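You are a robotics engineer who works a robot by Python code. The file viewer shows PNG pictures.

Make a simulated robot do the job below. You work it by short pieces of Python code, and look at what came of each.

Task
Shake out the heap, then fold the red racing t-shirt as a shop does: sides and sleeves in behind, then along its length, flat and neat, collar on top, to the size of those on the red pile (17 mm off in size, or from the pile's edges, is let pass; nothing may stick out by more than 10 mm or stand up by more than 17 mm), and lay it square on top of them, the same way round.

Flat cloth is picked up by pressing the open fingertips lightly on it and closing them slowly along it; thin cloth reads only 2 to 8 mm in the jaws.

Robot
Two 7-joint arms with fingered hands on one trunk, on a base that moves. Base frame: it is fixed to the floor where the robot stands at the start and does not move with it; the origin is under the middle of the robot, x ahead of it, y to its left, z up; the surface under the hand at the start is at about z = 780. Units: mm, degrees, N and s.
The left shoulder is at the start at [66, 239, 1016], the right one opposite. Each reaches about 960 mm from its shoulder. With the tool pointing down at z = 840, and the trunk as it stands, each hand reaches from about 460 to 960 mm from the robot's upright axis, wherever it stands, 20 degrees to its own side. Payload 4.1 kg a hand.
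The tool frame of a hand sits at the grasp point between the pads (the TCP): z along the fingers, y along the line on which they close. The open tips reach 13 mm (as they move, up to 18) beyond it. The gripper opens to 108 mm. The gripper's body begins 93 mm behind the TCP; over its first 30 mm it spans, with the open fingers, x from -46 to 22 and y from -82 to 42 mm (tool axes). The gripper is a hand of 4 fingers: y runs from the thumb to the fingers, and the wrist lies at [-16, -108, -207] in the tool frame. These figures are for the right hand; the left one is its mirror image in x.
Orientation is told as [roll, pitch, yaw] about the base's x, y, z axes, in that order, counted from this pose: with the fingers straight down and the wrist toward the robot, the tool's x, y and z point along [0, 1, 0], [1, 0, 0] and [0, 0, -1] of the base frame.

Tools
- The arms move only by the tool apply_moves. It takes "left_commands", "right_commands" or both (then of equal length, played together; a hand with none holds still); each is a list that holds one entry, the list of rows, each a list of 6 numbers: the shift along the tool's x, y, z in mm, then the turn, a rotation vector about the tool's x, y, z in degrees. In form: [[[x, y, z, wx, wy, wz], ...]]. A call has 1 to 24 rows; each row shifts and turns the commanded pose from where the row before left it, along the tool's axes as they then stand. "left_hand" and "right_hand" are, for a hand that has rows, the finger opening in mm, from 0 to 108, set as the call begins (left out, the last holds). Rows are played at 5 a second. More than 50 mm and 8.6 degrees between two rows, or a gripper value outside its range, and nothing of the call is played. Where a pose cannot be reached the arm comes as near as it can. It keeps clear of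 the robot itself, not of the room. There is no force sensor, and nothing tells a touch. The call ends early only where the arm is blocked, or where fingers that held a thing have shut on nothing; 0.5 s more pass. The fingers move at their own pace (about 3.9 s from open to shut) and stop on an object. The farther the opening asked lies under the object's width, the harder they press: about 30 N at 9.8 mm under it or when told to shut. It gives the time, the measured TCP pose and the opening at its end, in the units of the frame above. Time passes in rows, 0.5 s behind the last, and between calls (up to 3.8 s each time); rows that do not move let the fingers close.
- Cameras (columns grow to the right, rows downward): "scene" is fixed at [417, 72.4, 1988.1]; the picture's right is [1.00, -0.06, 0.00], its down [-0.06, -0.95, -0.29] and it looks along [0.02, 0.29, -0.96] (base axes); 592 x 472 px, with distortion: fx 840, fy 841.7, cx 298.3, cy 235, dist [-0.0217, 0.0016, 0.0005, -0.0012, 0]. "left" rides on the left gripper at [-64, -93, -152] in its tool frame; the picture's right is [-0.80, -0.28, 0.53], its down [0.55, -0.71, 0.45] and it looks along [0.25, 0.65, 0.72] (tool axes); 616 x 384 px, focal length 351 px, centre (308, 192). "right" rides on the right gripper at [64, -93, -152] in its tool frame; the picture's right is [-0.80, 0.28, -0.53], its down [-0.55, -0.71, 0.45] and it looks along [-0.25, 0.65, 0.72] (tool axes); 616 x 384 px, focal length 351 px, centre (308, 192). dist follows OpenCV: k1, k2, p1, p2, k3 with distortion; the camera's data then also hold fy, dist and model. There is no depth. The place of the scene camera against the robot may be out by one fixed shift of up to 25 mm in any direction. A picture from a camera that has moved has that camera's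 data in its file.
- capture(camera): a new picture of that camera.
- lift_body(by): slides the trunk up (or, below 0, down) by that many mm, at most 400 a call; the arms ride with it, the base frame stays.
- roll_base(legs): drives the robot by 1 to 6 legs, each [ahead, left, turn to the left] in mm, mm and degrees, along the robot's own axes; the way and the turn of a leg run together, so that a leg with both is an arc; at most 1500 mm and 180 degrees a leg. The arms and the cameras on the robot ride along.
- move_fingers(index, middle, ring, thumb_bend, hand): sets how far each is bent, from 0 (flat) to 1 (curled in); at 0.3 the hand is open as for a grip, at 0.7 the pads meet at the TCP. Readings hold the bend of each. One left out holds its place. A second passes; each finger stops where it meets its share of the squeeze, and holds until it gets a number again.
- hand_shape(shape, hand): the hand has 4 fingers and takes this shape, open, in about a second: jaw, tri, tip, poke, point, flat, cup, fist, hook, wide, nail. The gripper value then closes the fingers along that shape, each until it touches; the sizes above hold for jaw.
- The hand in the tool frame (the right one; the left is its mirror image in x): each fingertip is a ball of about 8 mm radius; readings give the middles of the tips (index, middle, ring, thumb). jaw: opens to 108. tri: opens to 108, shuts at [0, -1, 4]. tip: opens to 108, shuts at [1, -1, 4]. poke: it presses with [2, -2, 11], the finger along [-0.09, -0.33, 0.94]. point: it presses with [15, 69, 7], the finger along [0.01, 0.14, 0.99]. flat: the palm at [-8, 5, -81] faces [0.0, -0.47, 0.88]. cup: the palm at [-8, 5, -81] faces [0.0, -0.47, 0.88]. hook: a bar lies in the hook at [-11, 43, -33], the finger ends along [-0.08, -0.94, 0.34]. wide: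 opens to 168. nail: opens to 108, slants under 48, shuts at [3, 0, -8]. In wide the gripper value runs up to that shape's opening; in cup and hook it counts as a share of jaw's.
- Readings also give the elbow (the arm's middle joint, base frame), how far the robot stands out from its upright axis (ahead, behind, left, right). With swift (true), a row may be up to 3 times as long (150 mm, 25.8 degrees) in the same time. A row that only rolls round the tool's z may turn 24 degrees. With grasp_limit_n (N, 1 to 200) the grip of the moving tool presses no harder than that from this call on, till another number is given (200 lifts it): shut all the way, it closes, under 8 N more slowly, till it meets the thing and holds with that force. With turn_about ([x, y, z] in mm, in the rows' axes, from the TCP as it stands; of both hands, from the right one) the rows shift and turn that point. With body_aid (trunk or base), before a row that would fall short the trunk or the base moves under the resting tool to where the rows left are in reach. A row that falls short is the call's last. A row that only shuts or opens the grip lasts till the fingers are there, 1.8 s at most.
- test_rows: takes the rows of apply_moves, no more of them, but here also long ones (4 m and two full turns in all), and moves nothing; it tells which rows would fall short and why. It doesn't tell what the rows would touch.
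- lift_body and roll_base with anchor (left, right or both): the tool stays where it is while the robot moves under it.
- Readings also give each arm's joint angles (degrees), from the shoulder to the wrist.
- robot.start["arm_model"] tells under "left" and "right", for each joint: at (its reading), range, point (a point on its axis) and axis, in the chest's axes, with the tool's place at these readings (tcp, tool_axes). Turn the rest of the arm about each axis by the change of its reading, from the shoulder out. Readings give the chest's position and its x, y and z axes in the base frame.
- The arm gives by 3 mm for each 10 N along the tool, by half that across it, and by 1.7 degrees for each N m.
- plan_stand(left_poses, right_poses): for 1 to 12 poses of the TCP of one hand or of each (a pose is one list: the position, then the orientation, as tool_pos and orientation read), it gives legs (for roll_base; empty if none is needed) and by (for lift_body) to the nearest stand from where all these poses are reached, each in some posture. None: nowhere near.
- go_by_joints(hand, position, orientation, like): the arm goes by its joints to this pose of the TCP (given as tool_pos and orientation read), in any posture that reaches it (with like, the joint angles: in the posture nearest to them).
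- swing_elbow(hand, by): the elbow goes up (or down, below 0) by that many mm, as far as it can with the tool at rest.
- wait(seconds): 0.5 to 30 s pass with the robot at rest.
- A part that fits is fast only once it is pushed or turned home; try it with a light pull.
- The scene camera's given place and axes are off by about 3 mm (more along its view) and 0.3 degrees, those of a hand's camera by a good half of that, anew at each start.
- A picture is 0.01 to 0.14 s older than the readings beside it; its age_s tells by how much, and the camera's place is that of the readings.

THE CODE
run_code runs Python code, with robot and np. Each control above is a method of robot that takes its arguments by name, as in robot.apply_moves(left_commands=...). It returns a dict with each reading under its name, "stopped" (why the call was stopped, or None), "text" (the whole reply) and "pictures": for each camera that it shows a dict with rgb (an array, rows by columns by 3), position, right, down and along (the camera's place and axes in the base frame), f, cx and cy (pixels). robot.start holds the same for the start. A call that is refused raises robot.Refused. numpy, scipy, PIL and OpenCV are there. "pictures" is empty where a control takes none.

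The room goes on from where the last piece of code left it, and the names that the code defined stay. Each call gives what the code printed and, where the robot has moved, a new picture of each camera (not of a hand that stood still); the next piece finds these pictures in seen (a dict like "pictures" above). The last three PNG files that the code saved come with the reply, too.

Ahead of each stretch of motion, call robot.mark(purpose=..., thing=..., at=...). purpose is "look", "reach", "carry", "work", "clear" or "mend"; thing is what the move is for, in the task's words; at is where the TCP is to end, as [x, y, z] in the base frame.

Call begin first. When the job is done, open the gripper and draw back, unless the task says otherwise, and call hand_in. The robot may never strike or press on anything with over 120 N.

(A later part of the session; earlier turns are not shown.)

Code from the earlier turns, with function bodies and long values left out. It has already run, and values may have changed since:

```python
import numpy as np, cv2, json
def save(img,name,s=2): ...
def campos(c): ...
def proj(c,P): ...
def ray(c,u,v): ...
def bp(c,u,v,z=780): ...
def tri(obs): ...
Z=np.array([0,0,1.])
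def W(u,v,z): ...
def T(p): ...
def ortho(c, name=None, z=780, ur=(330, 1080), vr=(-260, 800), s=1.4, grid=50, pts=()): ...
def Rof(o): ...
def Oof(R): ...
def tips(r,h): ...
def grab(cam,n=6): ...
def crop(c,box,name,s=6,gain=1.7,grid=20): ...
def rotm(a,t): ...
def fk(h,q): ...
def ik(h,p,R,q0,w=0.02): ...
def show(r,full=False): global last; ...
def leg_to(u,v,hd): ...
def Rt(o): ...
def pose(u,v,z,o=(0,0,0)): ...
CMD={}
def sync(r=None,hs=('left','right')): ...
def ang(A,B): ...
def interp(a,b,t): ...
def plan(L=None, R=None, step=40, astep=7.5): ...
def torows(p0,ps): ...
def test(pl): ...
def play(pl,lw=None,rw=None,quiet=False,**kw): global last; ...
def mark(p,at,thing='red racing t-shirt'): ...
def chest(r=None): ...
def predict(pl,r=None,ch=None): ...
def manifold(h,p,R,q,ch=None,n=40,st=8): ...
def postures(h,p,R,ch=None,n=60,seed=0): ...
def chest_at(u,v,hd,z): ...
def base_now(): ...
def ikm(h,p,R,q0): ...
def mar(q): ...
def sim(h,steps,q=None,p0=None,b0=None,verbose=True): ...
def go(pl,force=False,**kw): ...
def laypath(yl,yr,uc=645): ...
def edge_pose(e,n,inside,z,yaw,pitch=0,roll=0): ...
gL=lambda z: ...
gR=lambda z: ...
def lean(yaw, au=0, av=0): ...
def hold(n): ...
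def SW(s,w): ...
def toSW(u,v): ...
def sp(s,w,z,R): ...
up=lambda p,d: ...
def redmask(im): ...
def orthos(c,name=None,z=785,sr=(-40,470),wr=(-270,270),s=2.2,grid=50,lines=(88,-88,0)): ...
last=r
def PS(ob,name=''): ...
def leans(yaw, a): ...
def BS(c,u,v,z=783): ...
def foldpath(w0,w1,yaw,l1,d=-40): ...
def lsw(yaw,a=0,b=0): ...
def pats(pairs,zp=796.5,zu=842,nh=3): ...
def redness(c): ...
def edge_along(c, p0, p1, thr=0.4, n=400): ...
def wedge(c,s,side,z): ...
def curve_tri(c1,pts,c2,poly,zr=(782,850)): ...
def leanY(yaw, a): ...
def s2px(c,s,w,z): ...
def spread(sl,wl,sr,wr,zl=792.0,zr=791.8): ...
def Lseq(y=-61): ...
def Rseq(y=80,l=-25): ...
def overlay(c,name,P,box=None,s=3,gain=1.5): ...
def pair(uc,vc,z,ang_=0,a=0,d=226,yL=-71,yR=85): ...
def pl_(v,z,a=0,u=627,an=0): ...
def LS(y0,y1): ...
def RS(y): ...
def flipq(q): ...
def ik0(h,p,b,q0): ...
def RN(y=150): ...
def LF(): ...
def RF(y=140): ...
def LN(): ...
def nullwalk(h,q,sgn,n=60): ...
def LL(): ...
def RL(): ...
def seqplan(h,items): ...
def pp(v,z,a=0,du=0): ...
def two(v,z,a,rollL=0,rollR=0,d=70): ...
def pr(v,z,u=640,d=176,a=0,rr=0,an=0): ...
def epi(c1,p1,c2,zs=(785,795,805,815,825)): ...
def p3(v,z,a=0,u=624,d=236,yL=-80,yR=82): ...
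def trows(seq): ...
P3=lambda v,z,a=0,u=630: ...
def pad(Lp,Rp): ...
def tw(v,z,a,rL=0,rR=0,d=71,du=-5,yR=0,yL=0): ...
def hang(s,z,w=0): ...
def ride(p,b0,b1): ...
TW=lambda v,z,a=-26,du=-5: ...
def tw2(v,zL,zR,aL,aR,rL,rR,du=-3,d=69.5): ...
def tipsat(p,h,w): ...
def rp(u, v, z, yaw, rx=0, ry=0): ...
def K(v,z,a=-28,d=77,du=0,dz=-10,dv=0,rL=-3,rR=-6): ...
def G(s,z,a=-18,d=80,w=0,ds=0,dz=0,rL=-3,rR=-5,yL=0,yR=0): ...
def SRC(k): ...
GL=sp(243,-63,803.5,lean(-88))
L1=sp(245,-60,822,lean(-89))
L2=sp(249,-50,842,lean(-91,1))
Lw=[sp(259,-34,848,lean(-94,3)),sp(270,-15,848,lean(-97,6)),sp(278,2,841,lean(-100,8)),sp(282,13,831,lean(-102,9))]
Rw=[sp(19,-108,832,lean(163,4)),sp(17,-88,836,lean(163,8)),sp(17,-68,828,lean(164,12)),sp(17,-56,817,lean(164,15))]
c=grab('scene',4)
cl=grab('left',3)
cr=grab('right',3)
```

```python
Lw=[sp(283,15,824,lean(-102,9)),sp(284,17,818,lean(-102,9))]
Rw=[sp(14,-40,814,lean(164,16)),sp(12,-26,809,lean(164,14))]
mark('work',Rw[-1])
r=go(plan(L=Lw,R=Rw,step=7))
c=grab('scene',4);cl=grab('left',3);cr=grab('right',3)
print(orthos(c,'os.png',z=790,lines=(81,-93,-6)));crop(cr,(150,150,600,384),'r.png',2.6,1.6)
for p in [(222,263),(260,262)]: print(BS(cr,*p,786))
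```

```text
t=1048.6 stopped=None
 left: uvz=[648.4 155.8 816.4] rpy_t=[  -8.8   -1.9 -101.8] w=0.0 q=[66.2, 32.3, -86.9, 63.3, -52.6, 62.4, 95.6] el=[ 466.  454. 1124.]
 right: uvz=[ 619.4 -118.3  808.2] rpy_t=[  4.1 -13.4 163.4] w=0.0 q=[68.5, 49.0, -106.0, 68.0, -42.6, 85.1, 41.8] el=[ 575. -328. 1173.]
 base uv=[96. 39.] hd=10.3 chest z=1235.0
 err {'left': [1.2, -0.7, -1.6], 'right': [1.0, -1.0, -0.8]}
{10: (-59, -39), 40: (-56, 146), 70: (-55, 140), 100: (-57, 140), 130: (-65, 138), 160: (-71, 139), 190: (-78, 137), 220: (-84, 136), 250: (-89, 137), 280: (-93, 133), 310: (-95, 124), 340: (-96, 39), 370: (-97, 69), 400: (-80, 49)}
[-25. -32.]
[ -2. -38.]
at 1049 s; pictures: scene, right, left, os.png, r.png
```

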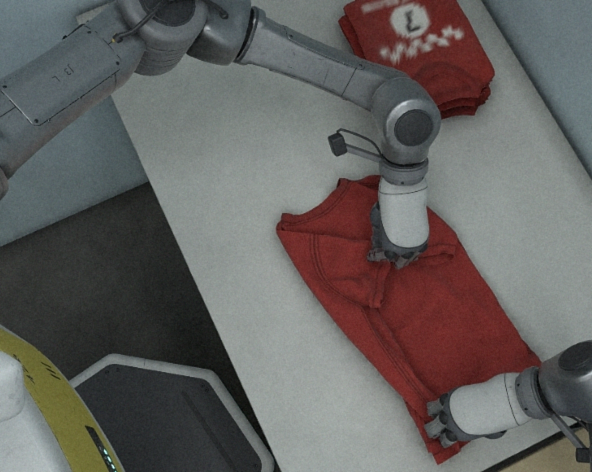

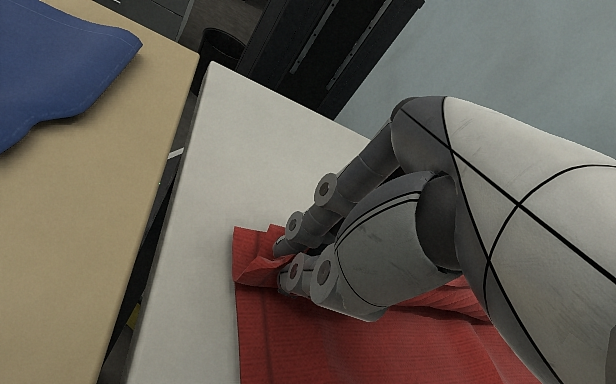

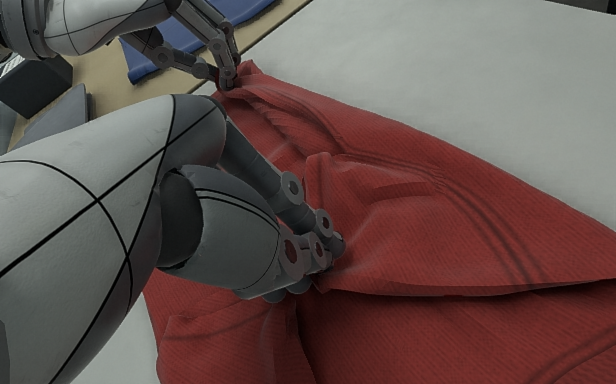

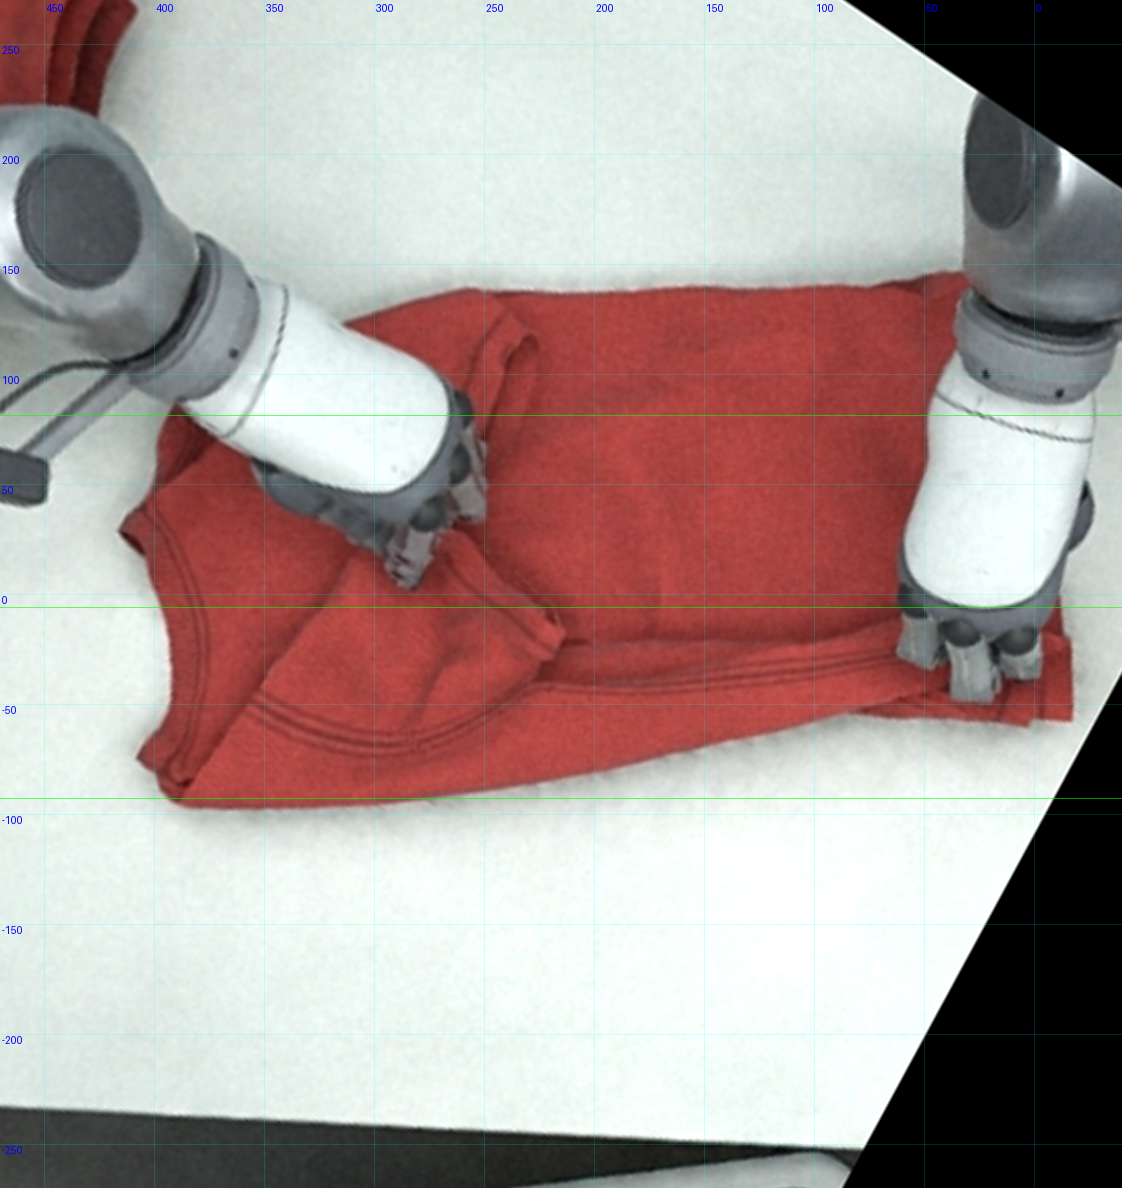

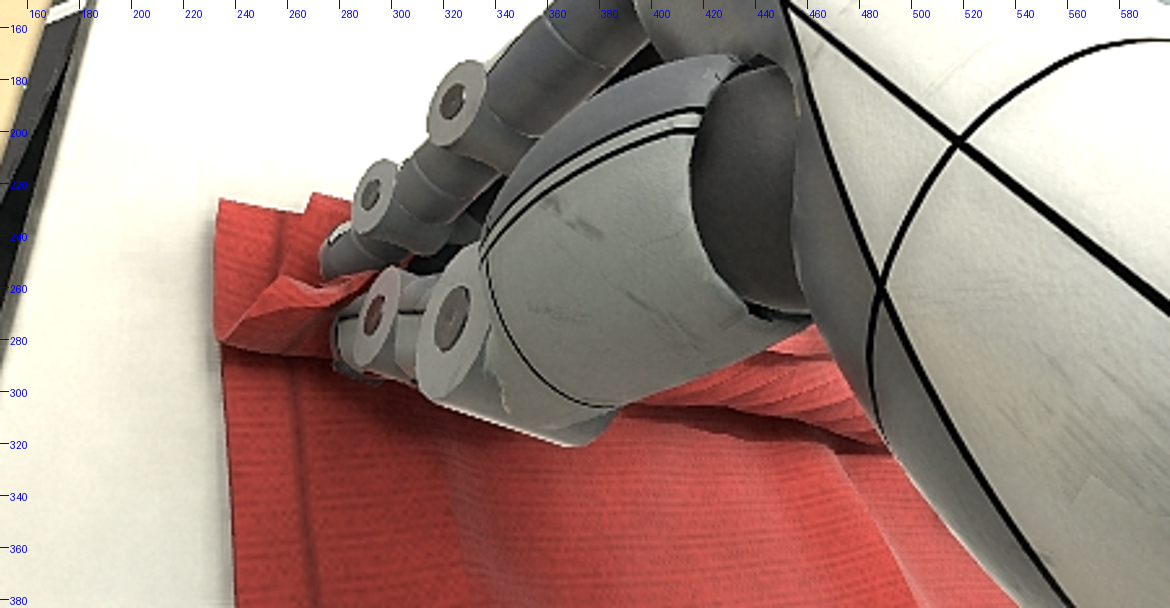

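```python
Lw=[CMD['left']]*3+[sp(284,18,820,lean(-102,7)),sp(284,19,828,lean(-101,4)),sp(284,20,842,lean(-99,1)),sp(286,22,858,lean(-96,-1)),sp(288,26,866,lean(-93,-2)),sp(290,30,868,lean(-90,-3)),sp(290,33,868,lean(-88,-3))]
Rw=[CMD['right']]*3+[sp(11,-22,808,lean(164,7)),sp(10,-14,808,lean(164,1)),sp(9,-4,808,lean(164,-5)),sp(8,7,809,lean(164,-9)),sp(8,16,816,lean(162,-10)),sp(10,34,840,lean(158,-10)),sp(14,66,865,lean(154,-8))]
mark('clear',Rw[-1])
r=go({'left':Lw,'right':Rw},lw=30,rw=26)
c=grab('scene',6);cl=grab('left',3);cr=grab('right',3)
print(orthos(c,'os.png',z=790,lines=(81,-93,-6)));crop(cr,(100,50,600,384),'r.png',2.4,1.6);crop(cl,(100,30,600,384),'l.png',2.4,1.6)
```

```text
t=1052.0 stopped=None
 left: uvz=[663.9 162.7 867.1] rpy_t=[  3.1   0.  -88. ] w=29.9 q=[70.0, 42.9, -87.2, 81.9, -62.4, 42.6, 114.2] el=[ 447.  508. 1174.]
 right: uvz=[ 710.6 -111.1  864.8] rpy_t=[ -3.7   7.2 154. ] w=24.5 q=[76.4, 56.8, -103.5, 75.2, -48.3, 69.0, 50.5] el=[ 570. -356. 1239.]
 base uv=[96. 39.] hd=10.3 chest z=1234.9
 err {'left': [1.1, -0.6, -0.9], 'right': [0.5, -0.5, -0.2]}
{10: (-63, 49), 40: (-61, 40), 70: (-59, 140), 100: (-65, 140), 130: (-73, 138), 160: (-80, 139), 190: (-86, 137), 220: (-90, 136), 250: (-93, 137), 280: (-95, 134), 310: (-95, 45), 340: (-95, 47), 370: (-95, 45), 400: (-80, 49)}
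at 1052 s; pictures: scene, right, left, os.png, r.png, l.png
```

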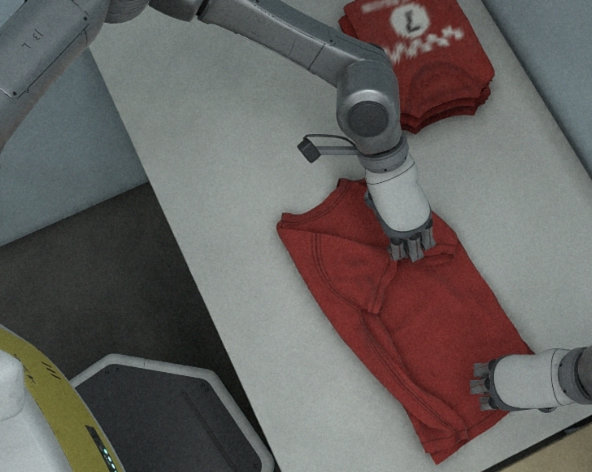

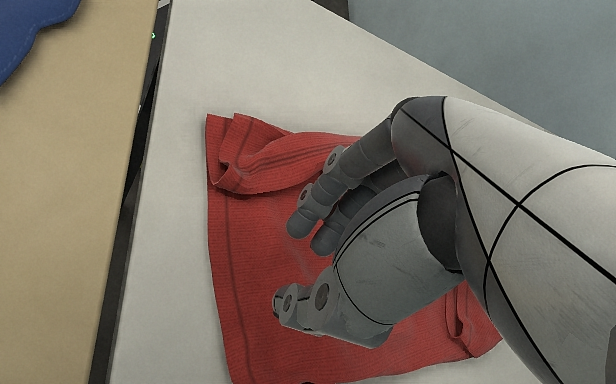

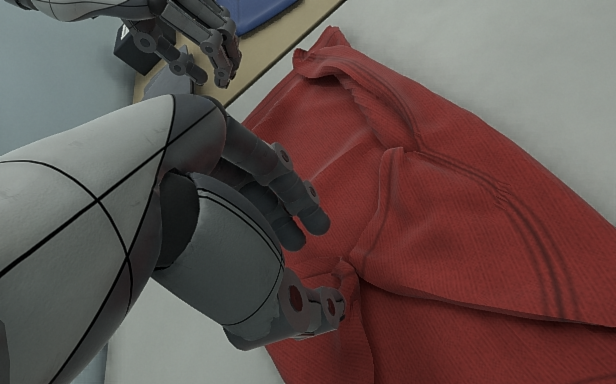

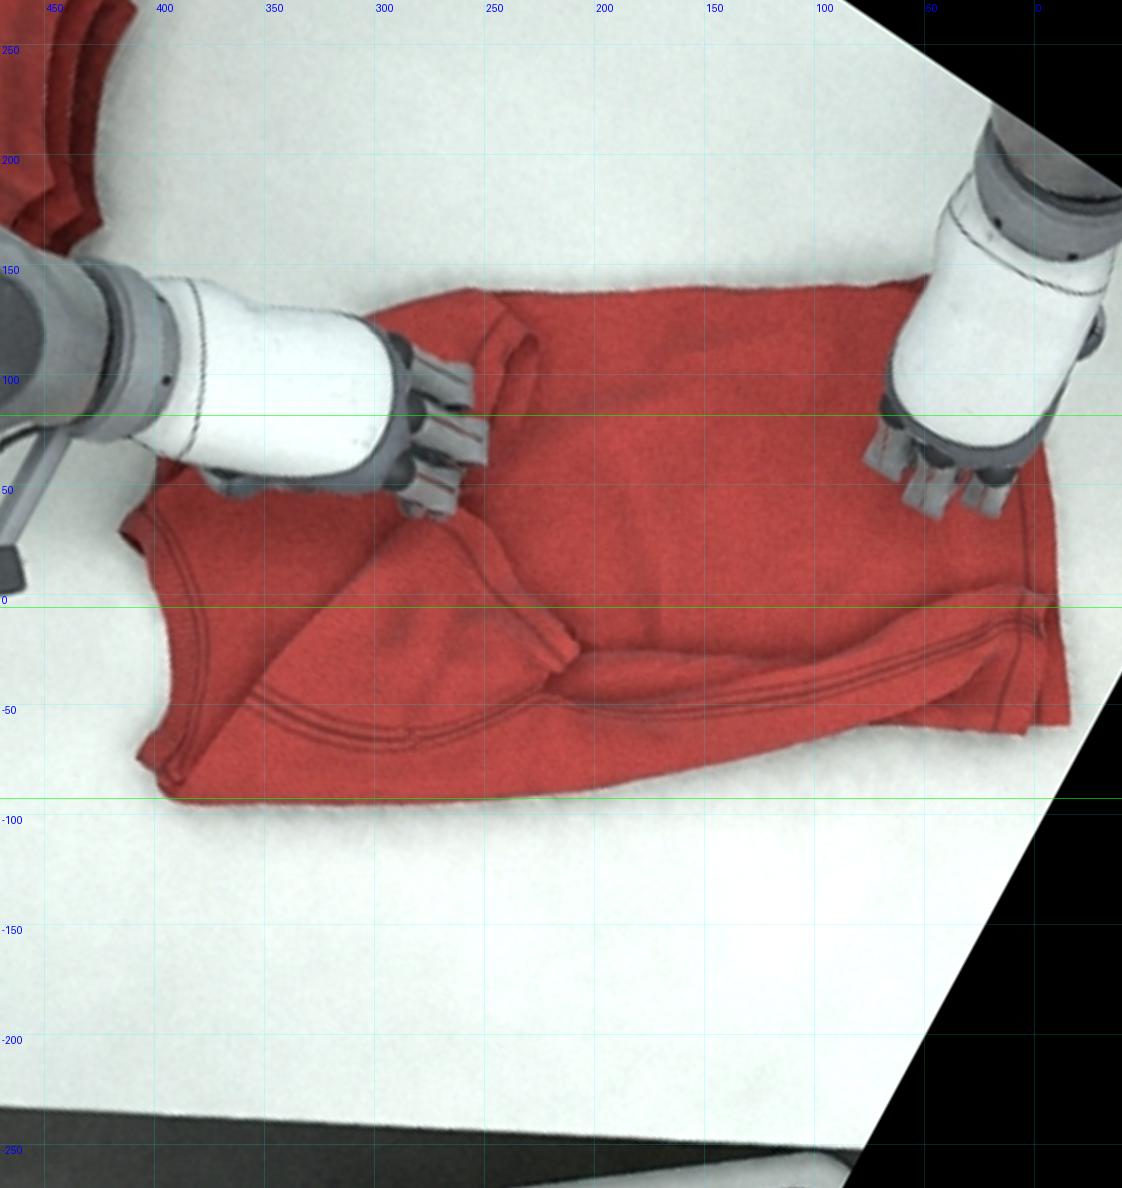

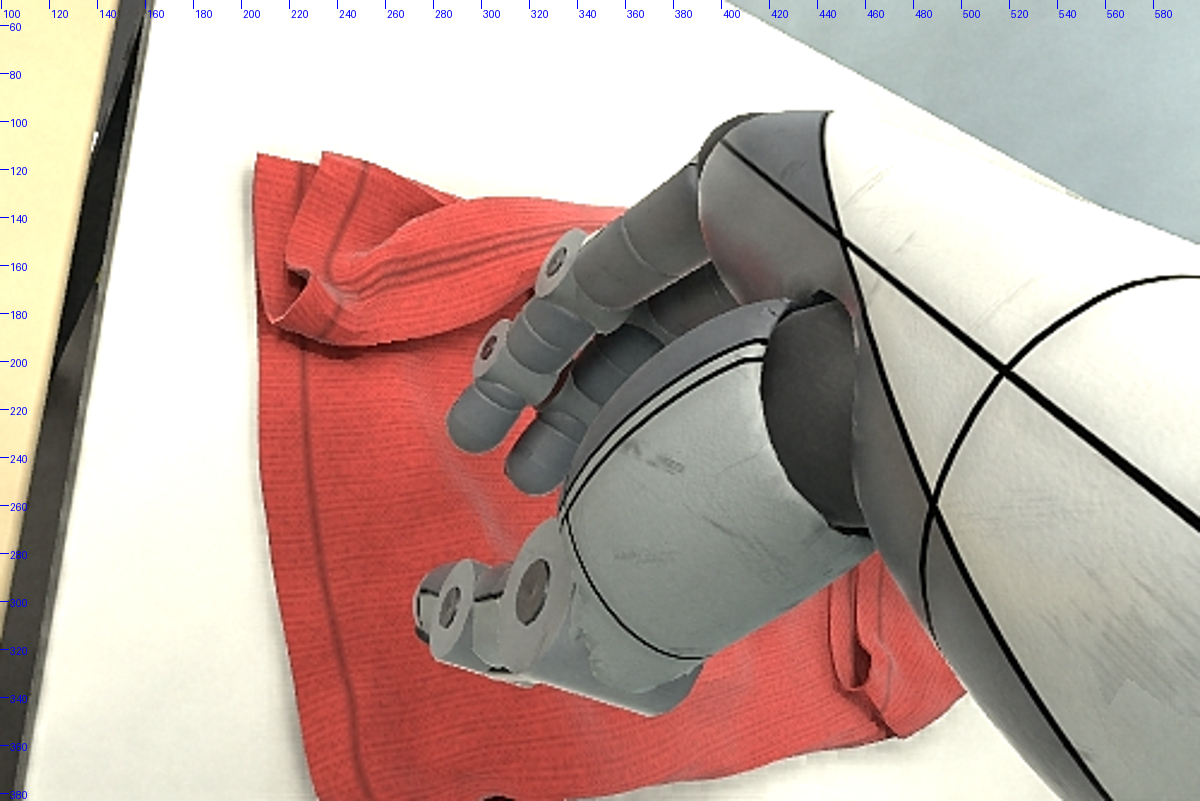

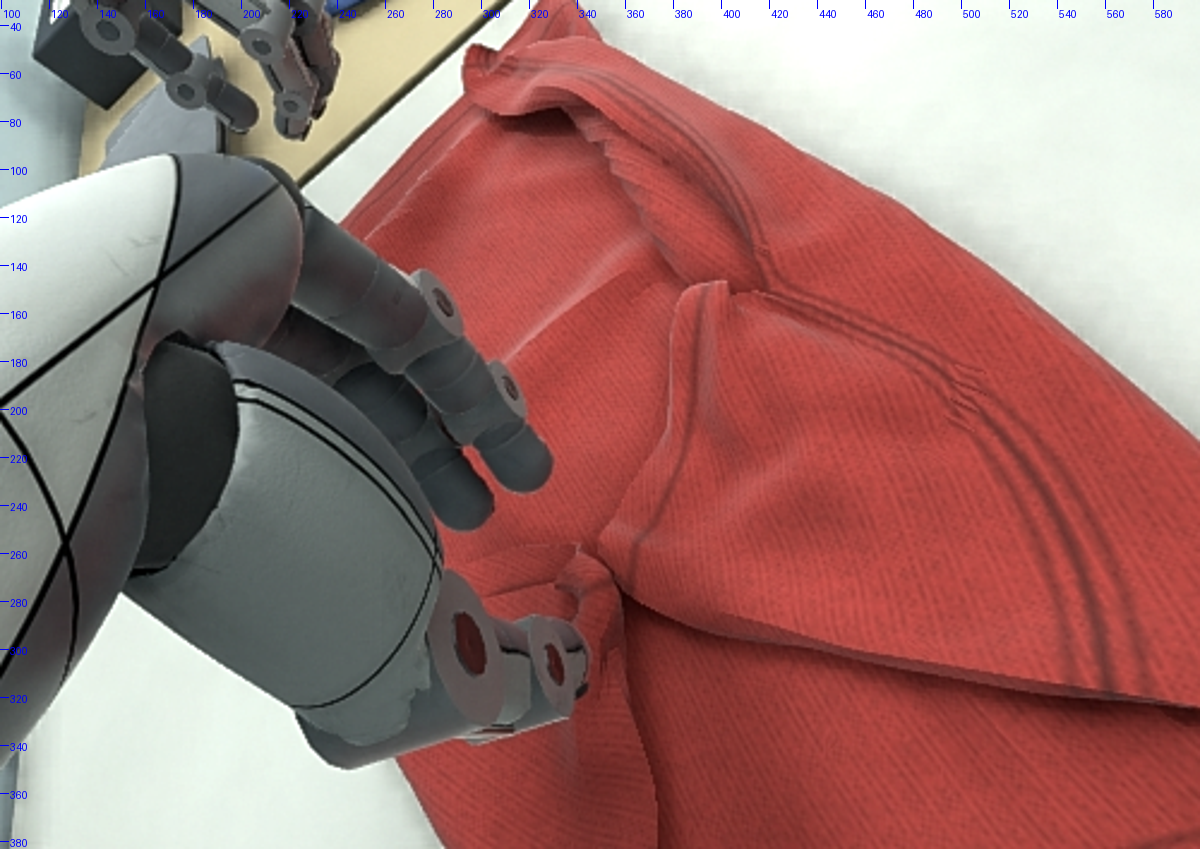

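```python
clA=cl;crA=cr
crop(cl,(270,225,400,340),'l.png',9,1.9)
for p in [(338,256),(352,262),(330,273),(358,277),(300,265),(366,320)]: print(p,[BS(cl,*p,z).tolist() for z in (790,800,810)])
print(toSW(*T(cl['position'])[:2]),cl['position'][2])
GR=sp(30,137,792.7,lean(155,0))
sim('right',[(up(GR,45),None),(GR,None),(sp(18,110,825,lean(158,-9)),None),(sp(12,60,812,lean(160,-20)),None)])
print([T(up(GR,45)[0]+GR[1]@np.array([-16,-108,-207])).round(0)])
```

```text
(338, 256) [[246.0, 50.0], [253.0, 46.0], [259.0, 42.0]]
(352, 262) [[257.0, 41.0], [263.0, 38.0], [269.0, 34.0]]
(330, 273) [[255.0, 61.0], [261.0, 57.0], [266.0, 53.0]]
(358, 277) [[270.0, 42.0], [275.0, 38.0], [280.0, 35.0]]
(300, 265) [[233.0, 84.0], [240.0, 78.0], [247.0, 73.0]]
(366, 320) [[300.0, 49.0], [303.0, 46.0], [307.0, 42.0]]
[383.25374138 -36.64671168] 1015.4
  r [780. -91. 838.] q [  73.   36. -106.   33.  -39.   92.   35.] el [ 595. -237. 1164.] vmax -237 marg 23 err 0.0
  r [780. -91. 793.] q [  68.   30. -107.   21.  -38.   93.   30.] el [ 587. -208. 1124.] vmax -208 marg 19 err 0.0
  r [ 754. -104.  825.] q [  74.   47. -105.   57.  -47.   74.   40.] el [ 585. -302. 1198.] vmax -302 marg 41 err 0.0
  r [ 704. -113.  812.] q [  74.   57. -106.   80.  -59.   55.   50.] el [ 564. -354. 1226.] vmax -354 marg 41 err 0.0
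[array([ 885., -122., 1045.])]
at 1052 s; pictures: l.png
```

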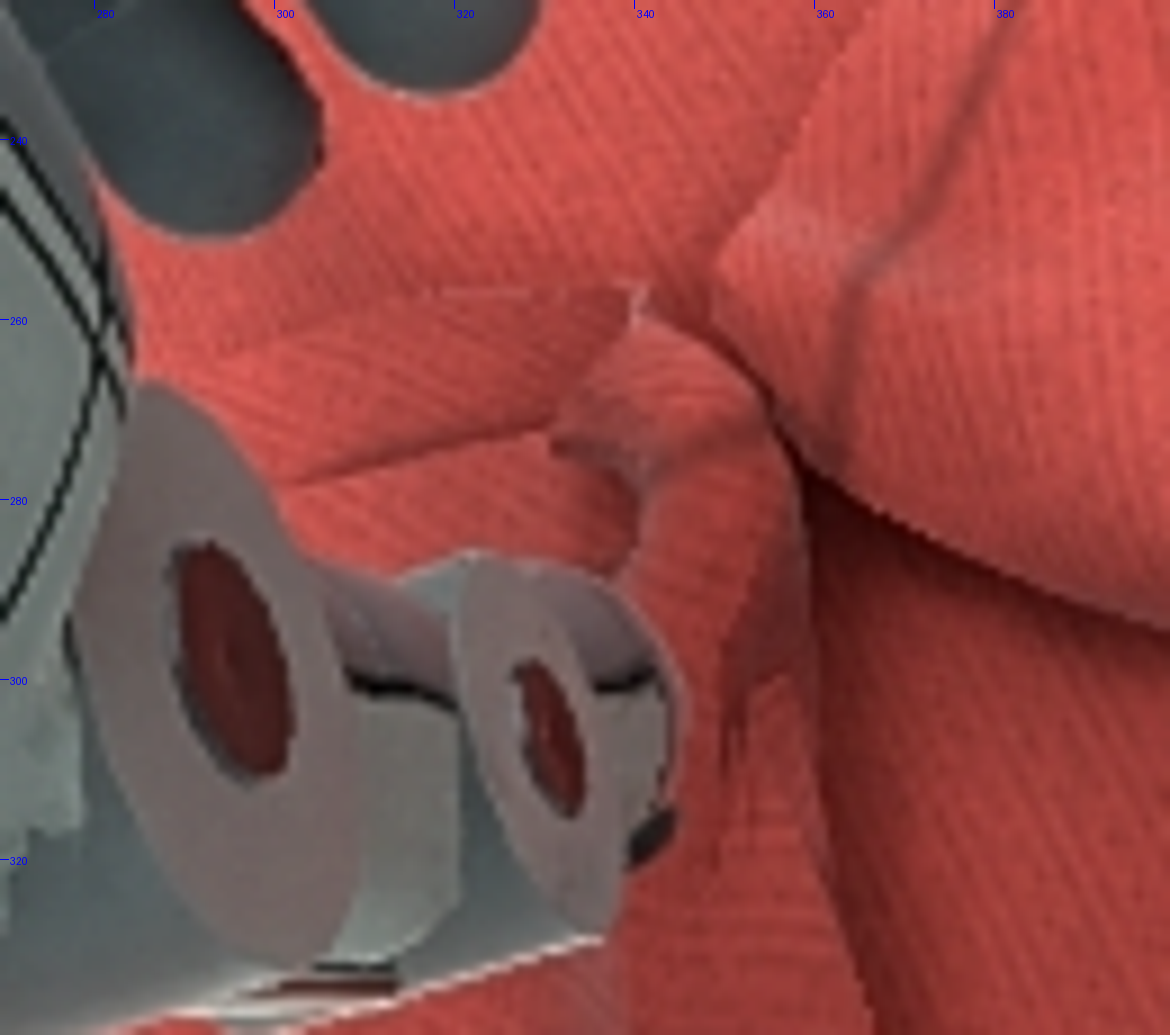

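```python
GL=sp(273,55,802.5,lean(-86));GR=sp(30,137,792.7,lean(155,-1))
mark('reach',GL)
r=go(plan(L=[up(GL,36)],R=[up(GR,45)],step=22),lw=30,rw=32)
cl=grab('left',4);cr=grab('right',4)
overlay(cl,'a.png',tips(last,'left')-Z*36,box=(220,170,450,360),s=5,gain=1.9)
overlay(cr,'b.png',tips(last,'right')-Z*45,box=(150,150,430,384),s=4,gain=1.6)
```

```text
t=1053.4 stopped=None
 left: uvz=[686.7 147.3 837.1] rpy_t=[  0.2   0.  -86.1] w=29.9 q=[68.5, 36.7, -87.2, 72.2, -59.7, 44.6, 111.8] el=[ 461.  476. 1149.]
 right: uvz=[781.3 -91.5 837.5] rpy_t=[ -0.4   0.8 154.8] w=31.0 q=[73.3, 38.8, -104.3, 39.1, -40.4, 88.0, 37.7] el=[ 597. -256. 1175.]
 base uv=[96. 39.] hd=10.3 chest z=1235.0
 err {'left': [1.0, -0.2, -1.4], 'right': [1.1, -0.7, -0.2]}
at 1053 s; pictures: scene, right, left, a.png, b.png
```

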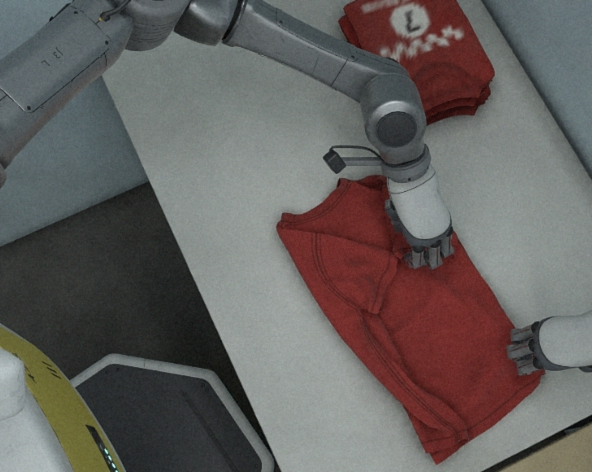

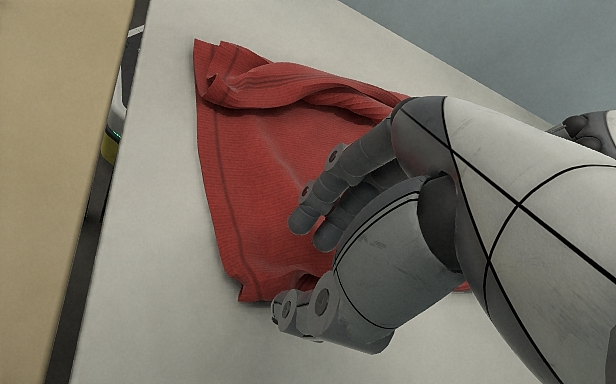

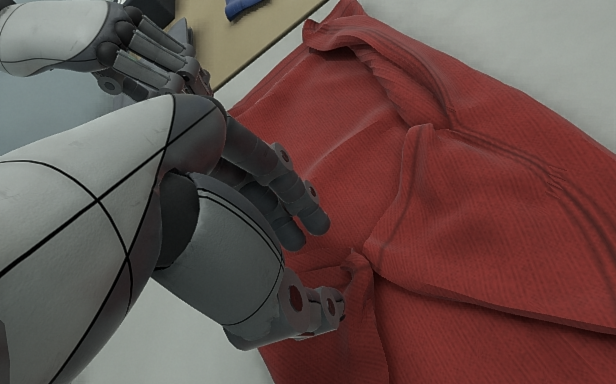

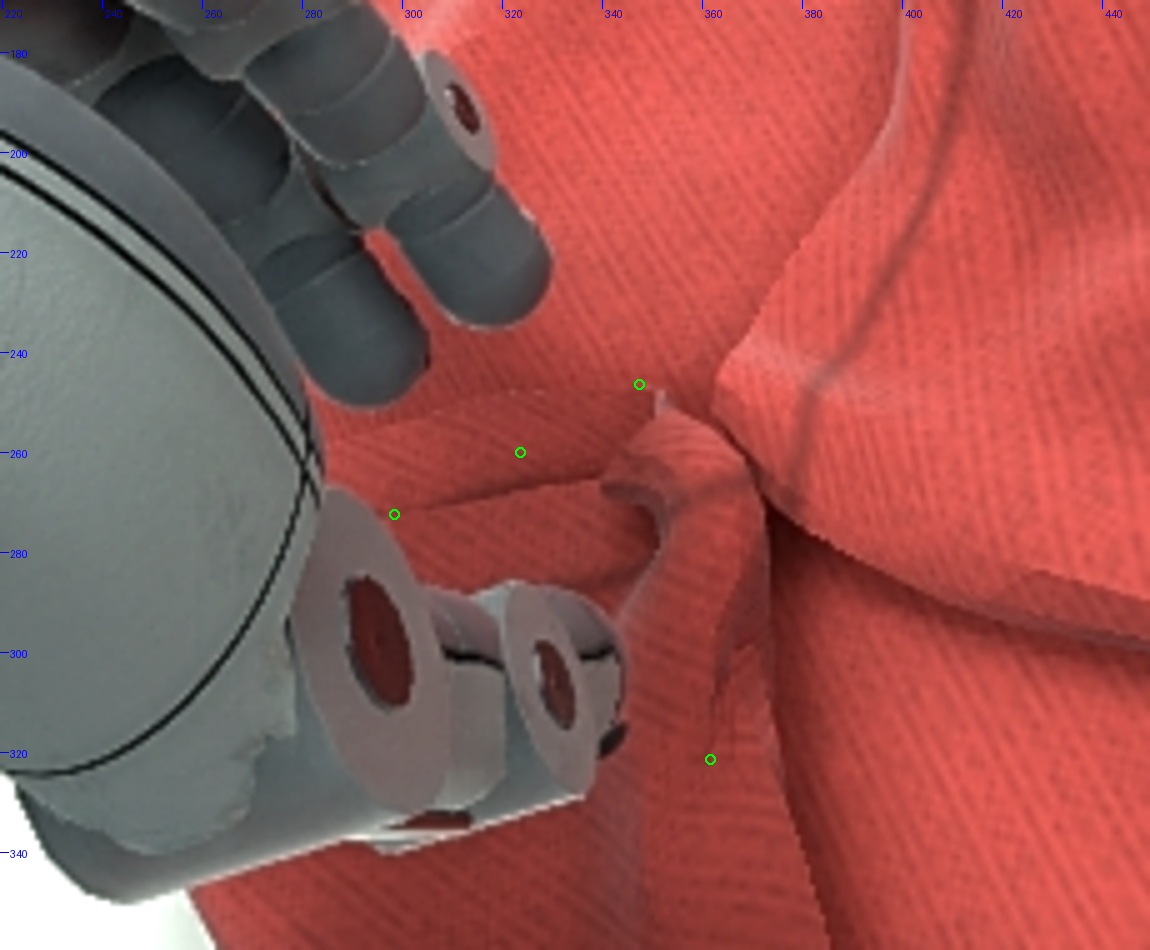

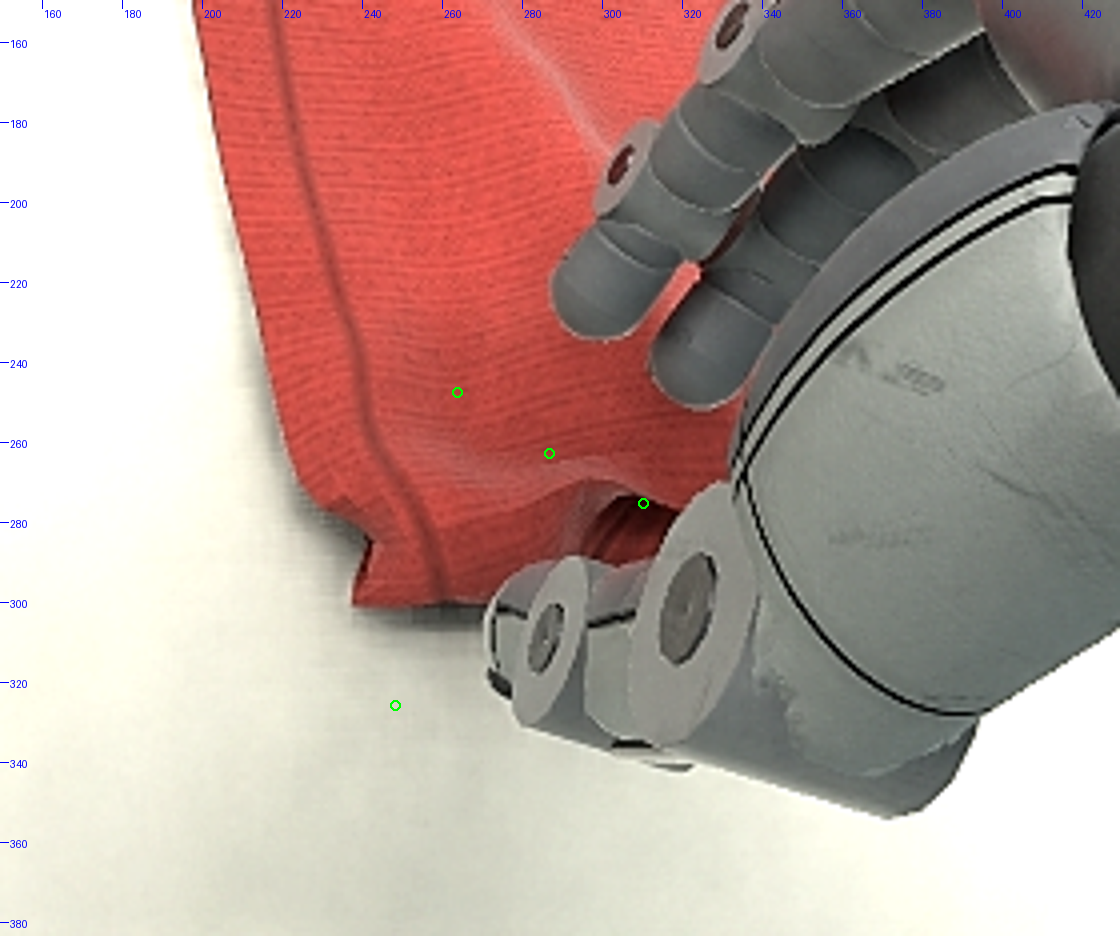

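```python
PS([(clA,340,260),(cl,352,252)],'roll end');PS([(clA,330,273),(cl,340,267)],'roll in');PS([(clA,354,272),(cl,369,265)],'roll out')
GL=sp(273,54,802.5,lean(-86));GR=sp(29,140,792.7,lean(156,-1))
mark('reach',GL)
go(plan(L=[up(GL,12),GL],R=[up(GR,14),GR],step=[16,5]),rw=28,quiet=True)
play(hold(7),lw=0,rw=0,quiet=True)
Lw=[sp(277,52,822,lean(-85)),sp(286,38,838,lean(-82,-3))]
Rw=[sp(26,134,803,lean(157,-3)),sp(22,118,813,lean(158,-8))]
mark('work',Lw[-1])
r=go(plan(L=Lw,R=Rw,step=10))
c=grab('scene',4);cl=grab('left',3);cr=grab('right',3)
print(orthos(c,'os.png',z=790,lines=(80,-93,-6)));crop(cl,(100,30,600,384),'l.png',2.4,1.6)
```

```text
roll end [257.4  44.9] [676.4 131.4 801.8] [[0.1, 0.2], [-0.1, -0.3]]
roll in [264.2  54.4] [685.5 138.7 805.8] [[0.1, 0.5], [-0.1, -0.5]]
roll out [273.2  37.4] [668.1 146.7 805.9] [[-0.2, -0.4], [0.2, 0.4]]
t=1060.3 stopped=None
 left: uvz=[668.9 159.4 836.6] rpy_t=[  2.9  -0.4 -82.1] w=0.0 q=[68.3, 41.5, -89.1, 80.4, -64.2, 37.1, 118.6] el=[ 447.  502. 1159.]
 right: uvz=[ 762.8 -100.   811.9] rpy_t=[ -3.1   7.4 157.7] w=0.0 q=[72.6, 45.1, -103.7, 54.0, -46.6, 75.2, 39.4] el=[ 589. -295. 1187.]
 base uv=[96. 39.] hd=10.3 chest z=1234.9
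 err {'left': [0.9, -0.2, -1.4], 'right': [1.1, -0.2, -1.1]}
{10: (-58, 102), 40: (-56, 91), 70: (-56, 109), 100: (-66, 146), 130: (-74, 144), 160: (-81, 140), 190: (-86, 132), 220: (-90, 124), 250: (-93, 118), 280: (-94, 32), 310: (-95, 39), 340: (-95, 36), 370: (-95, 51), 400: (-80, 48)}
at 1061 s; pictures: scene, right, left, os.png, l.png
```

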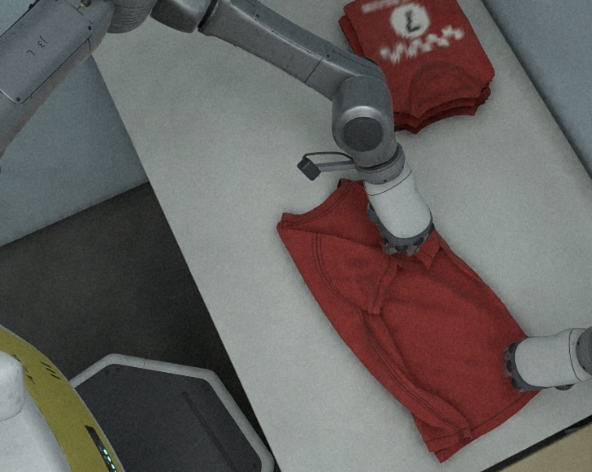

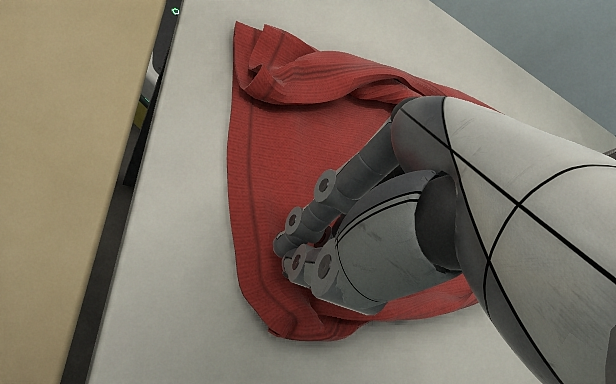

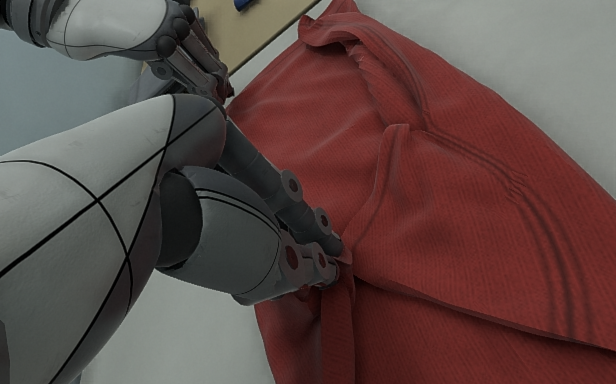

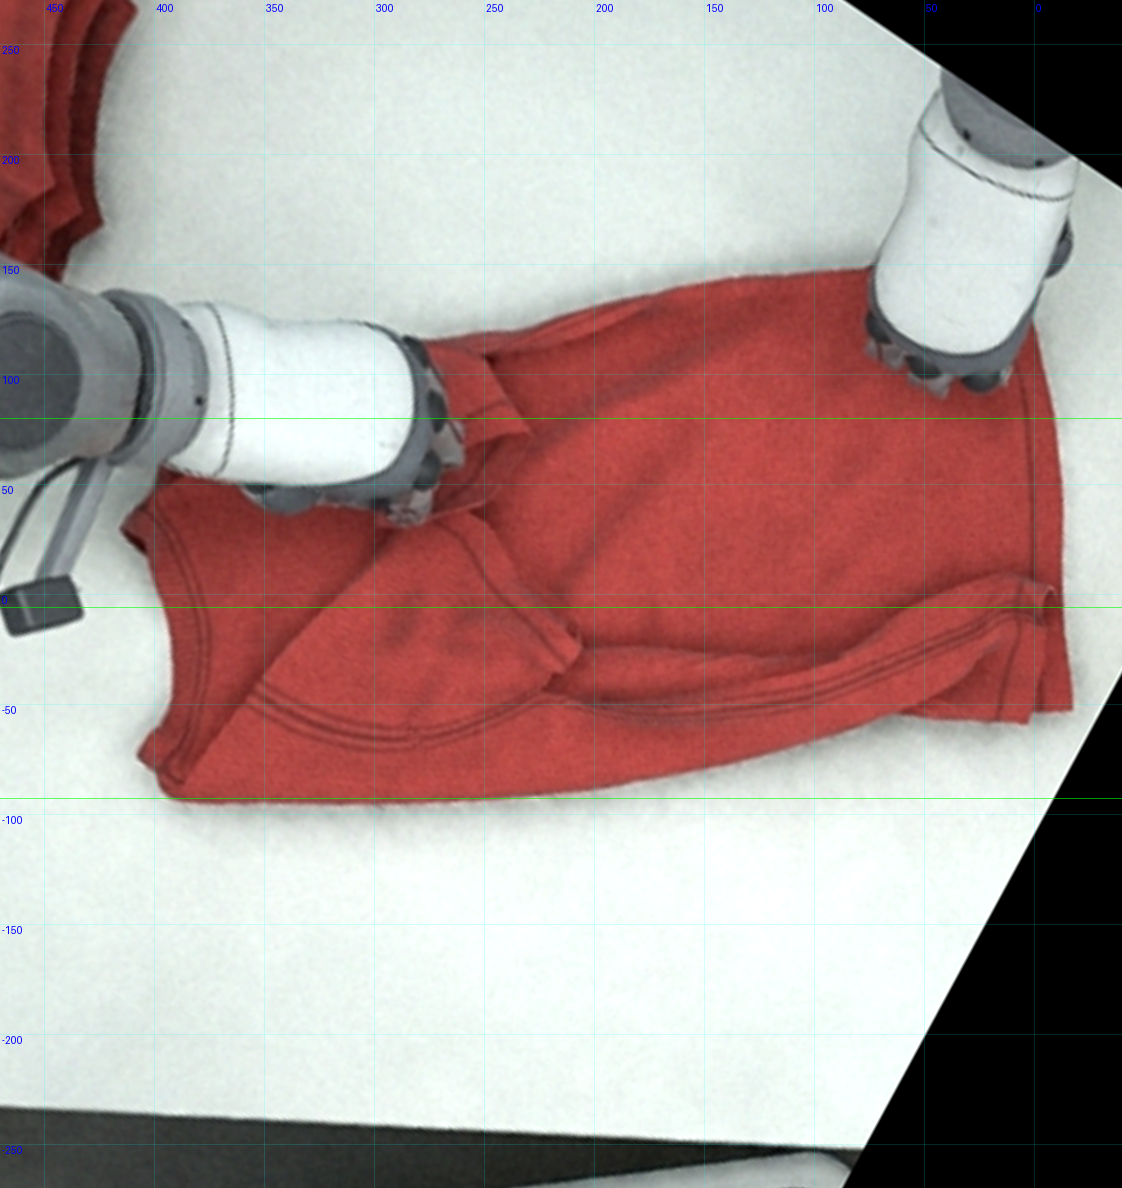

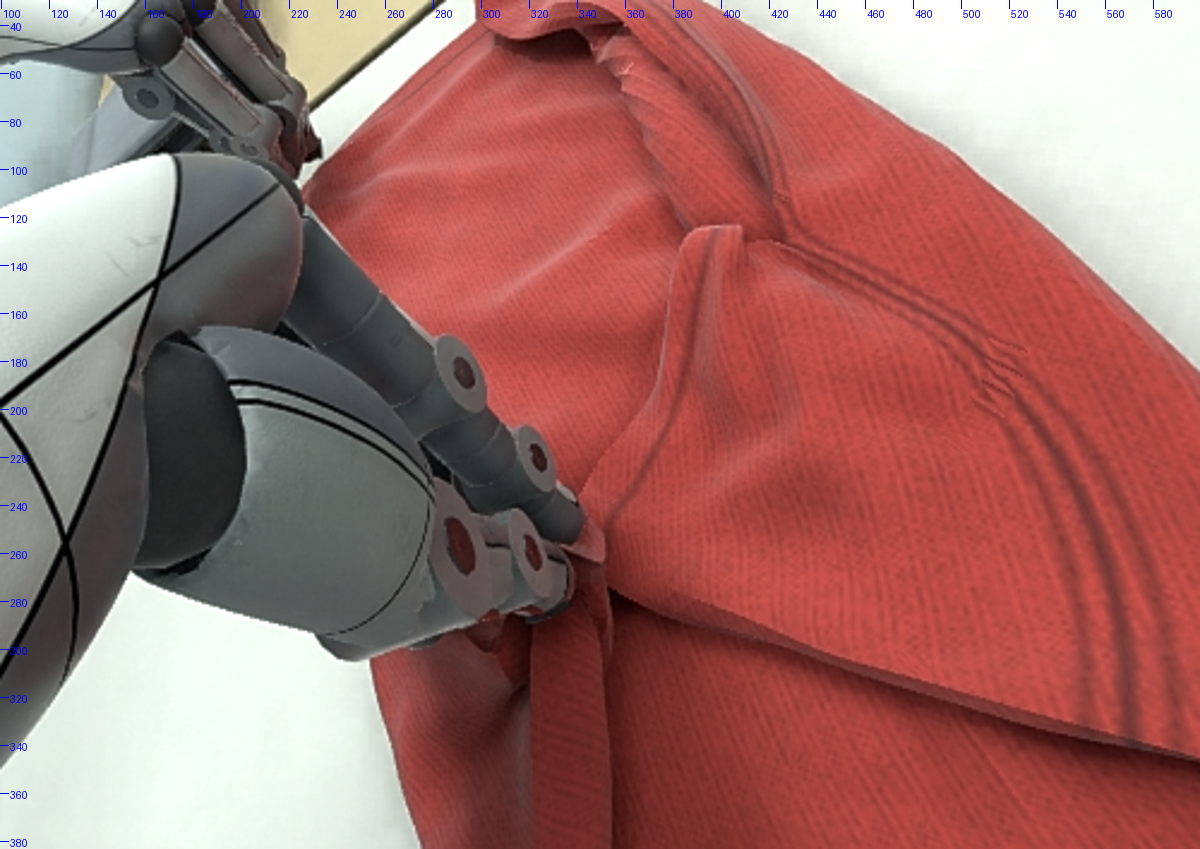

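```python
cr=grab('right',6);cl=grab('left',6)
crop(cr,(210,180,420,370),'r.png',6,1.9);crop(cl,(170,40,280,140),'l.png',9,1.9)
print(last['right_fingertips'],last['right_bend'])
for p in [(275,337),(345,338),(240,290)]: print(p,[BS(cr,*p,z).tolist() for z in (783,795,805)])
```

```text
[[11.5, 7.4, 5.2], [-9.8, -7.0, 0.4], [-28.0, 0.1, 0.5], [2.6, 2.6, 1.0]] [0.66, 0.74, 0.72, 0.7]
(275, 337) [[22.0, 154.0], [16.0, 154.0], [10.0, 154.0]]
(345, 338) [[71.0, 155.0], [61.0, 155.0], [54.0, 154.0]]
(240, 290) [[-1.0, 130.0], [-5.0, 131.0], [-9.0, 132.0]]
at 1061 s; pictures: r.png, l.png
```

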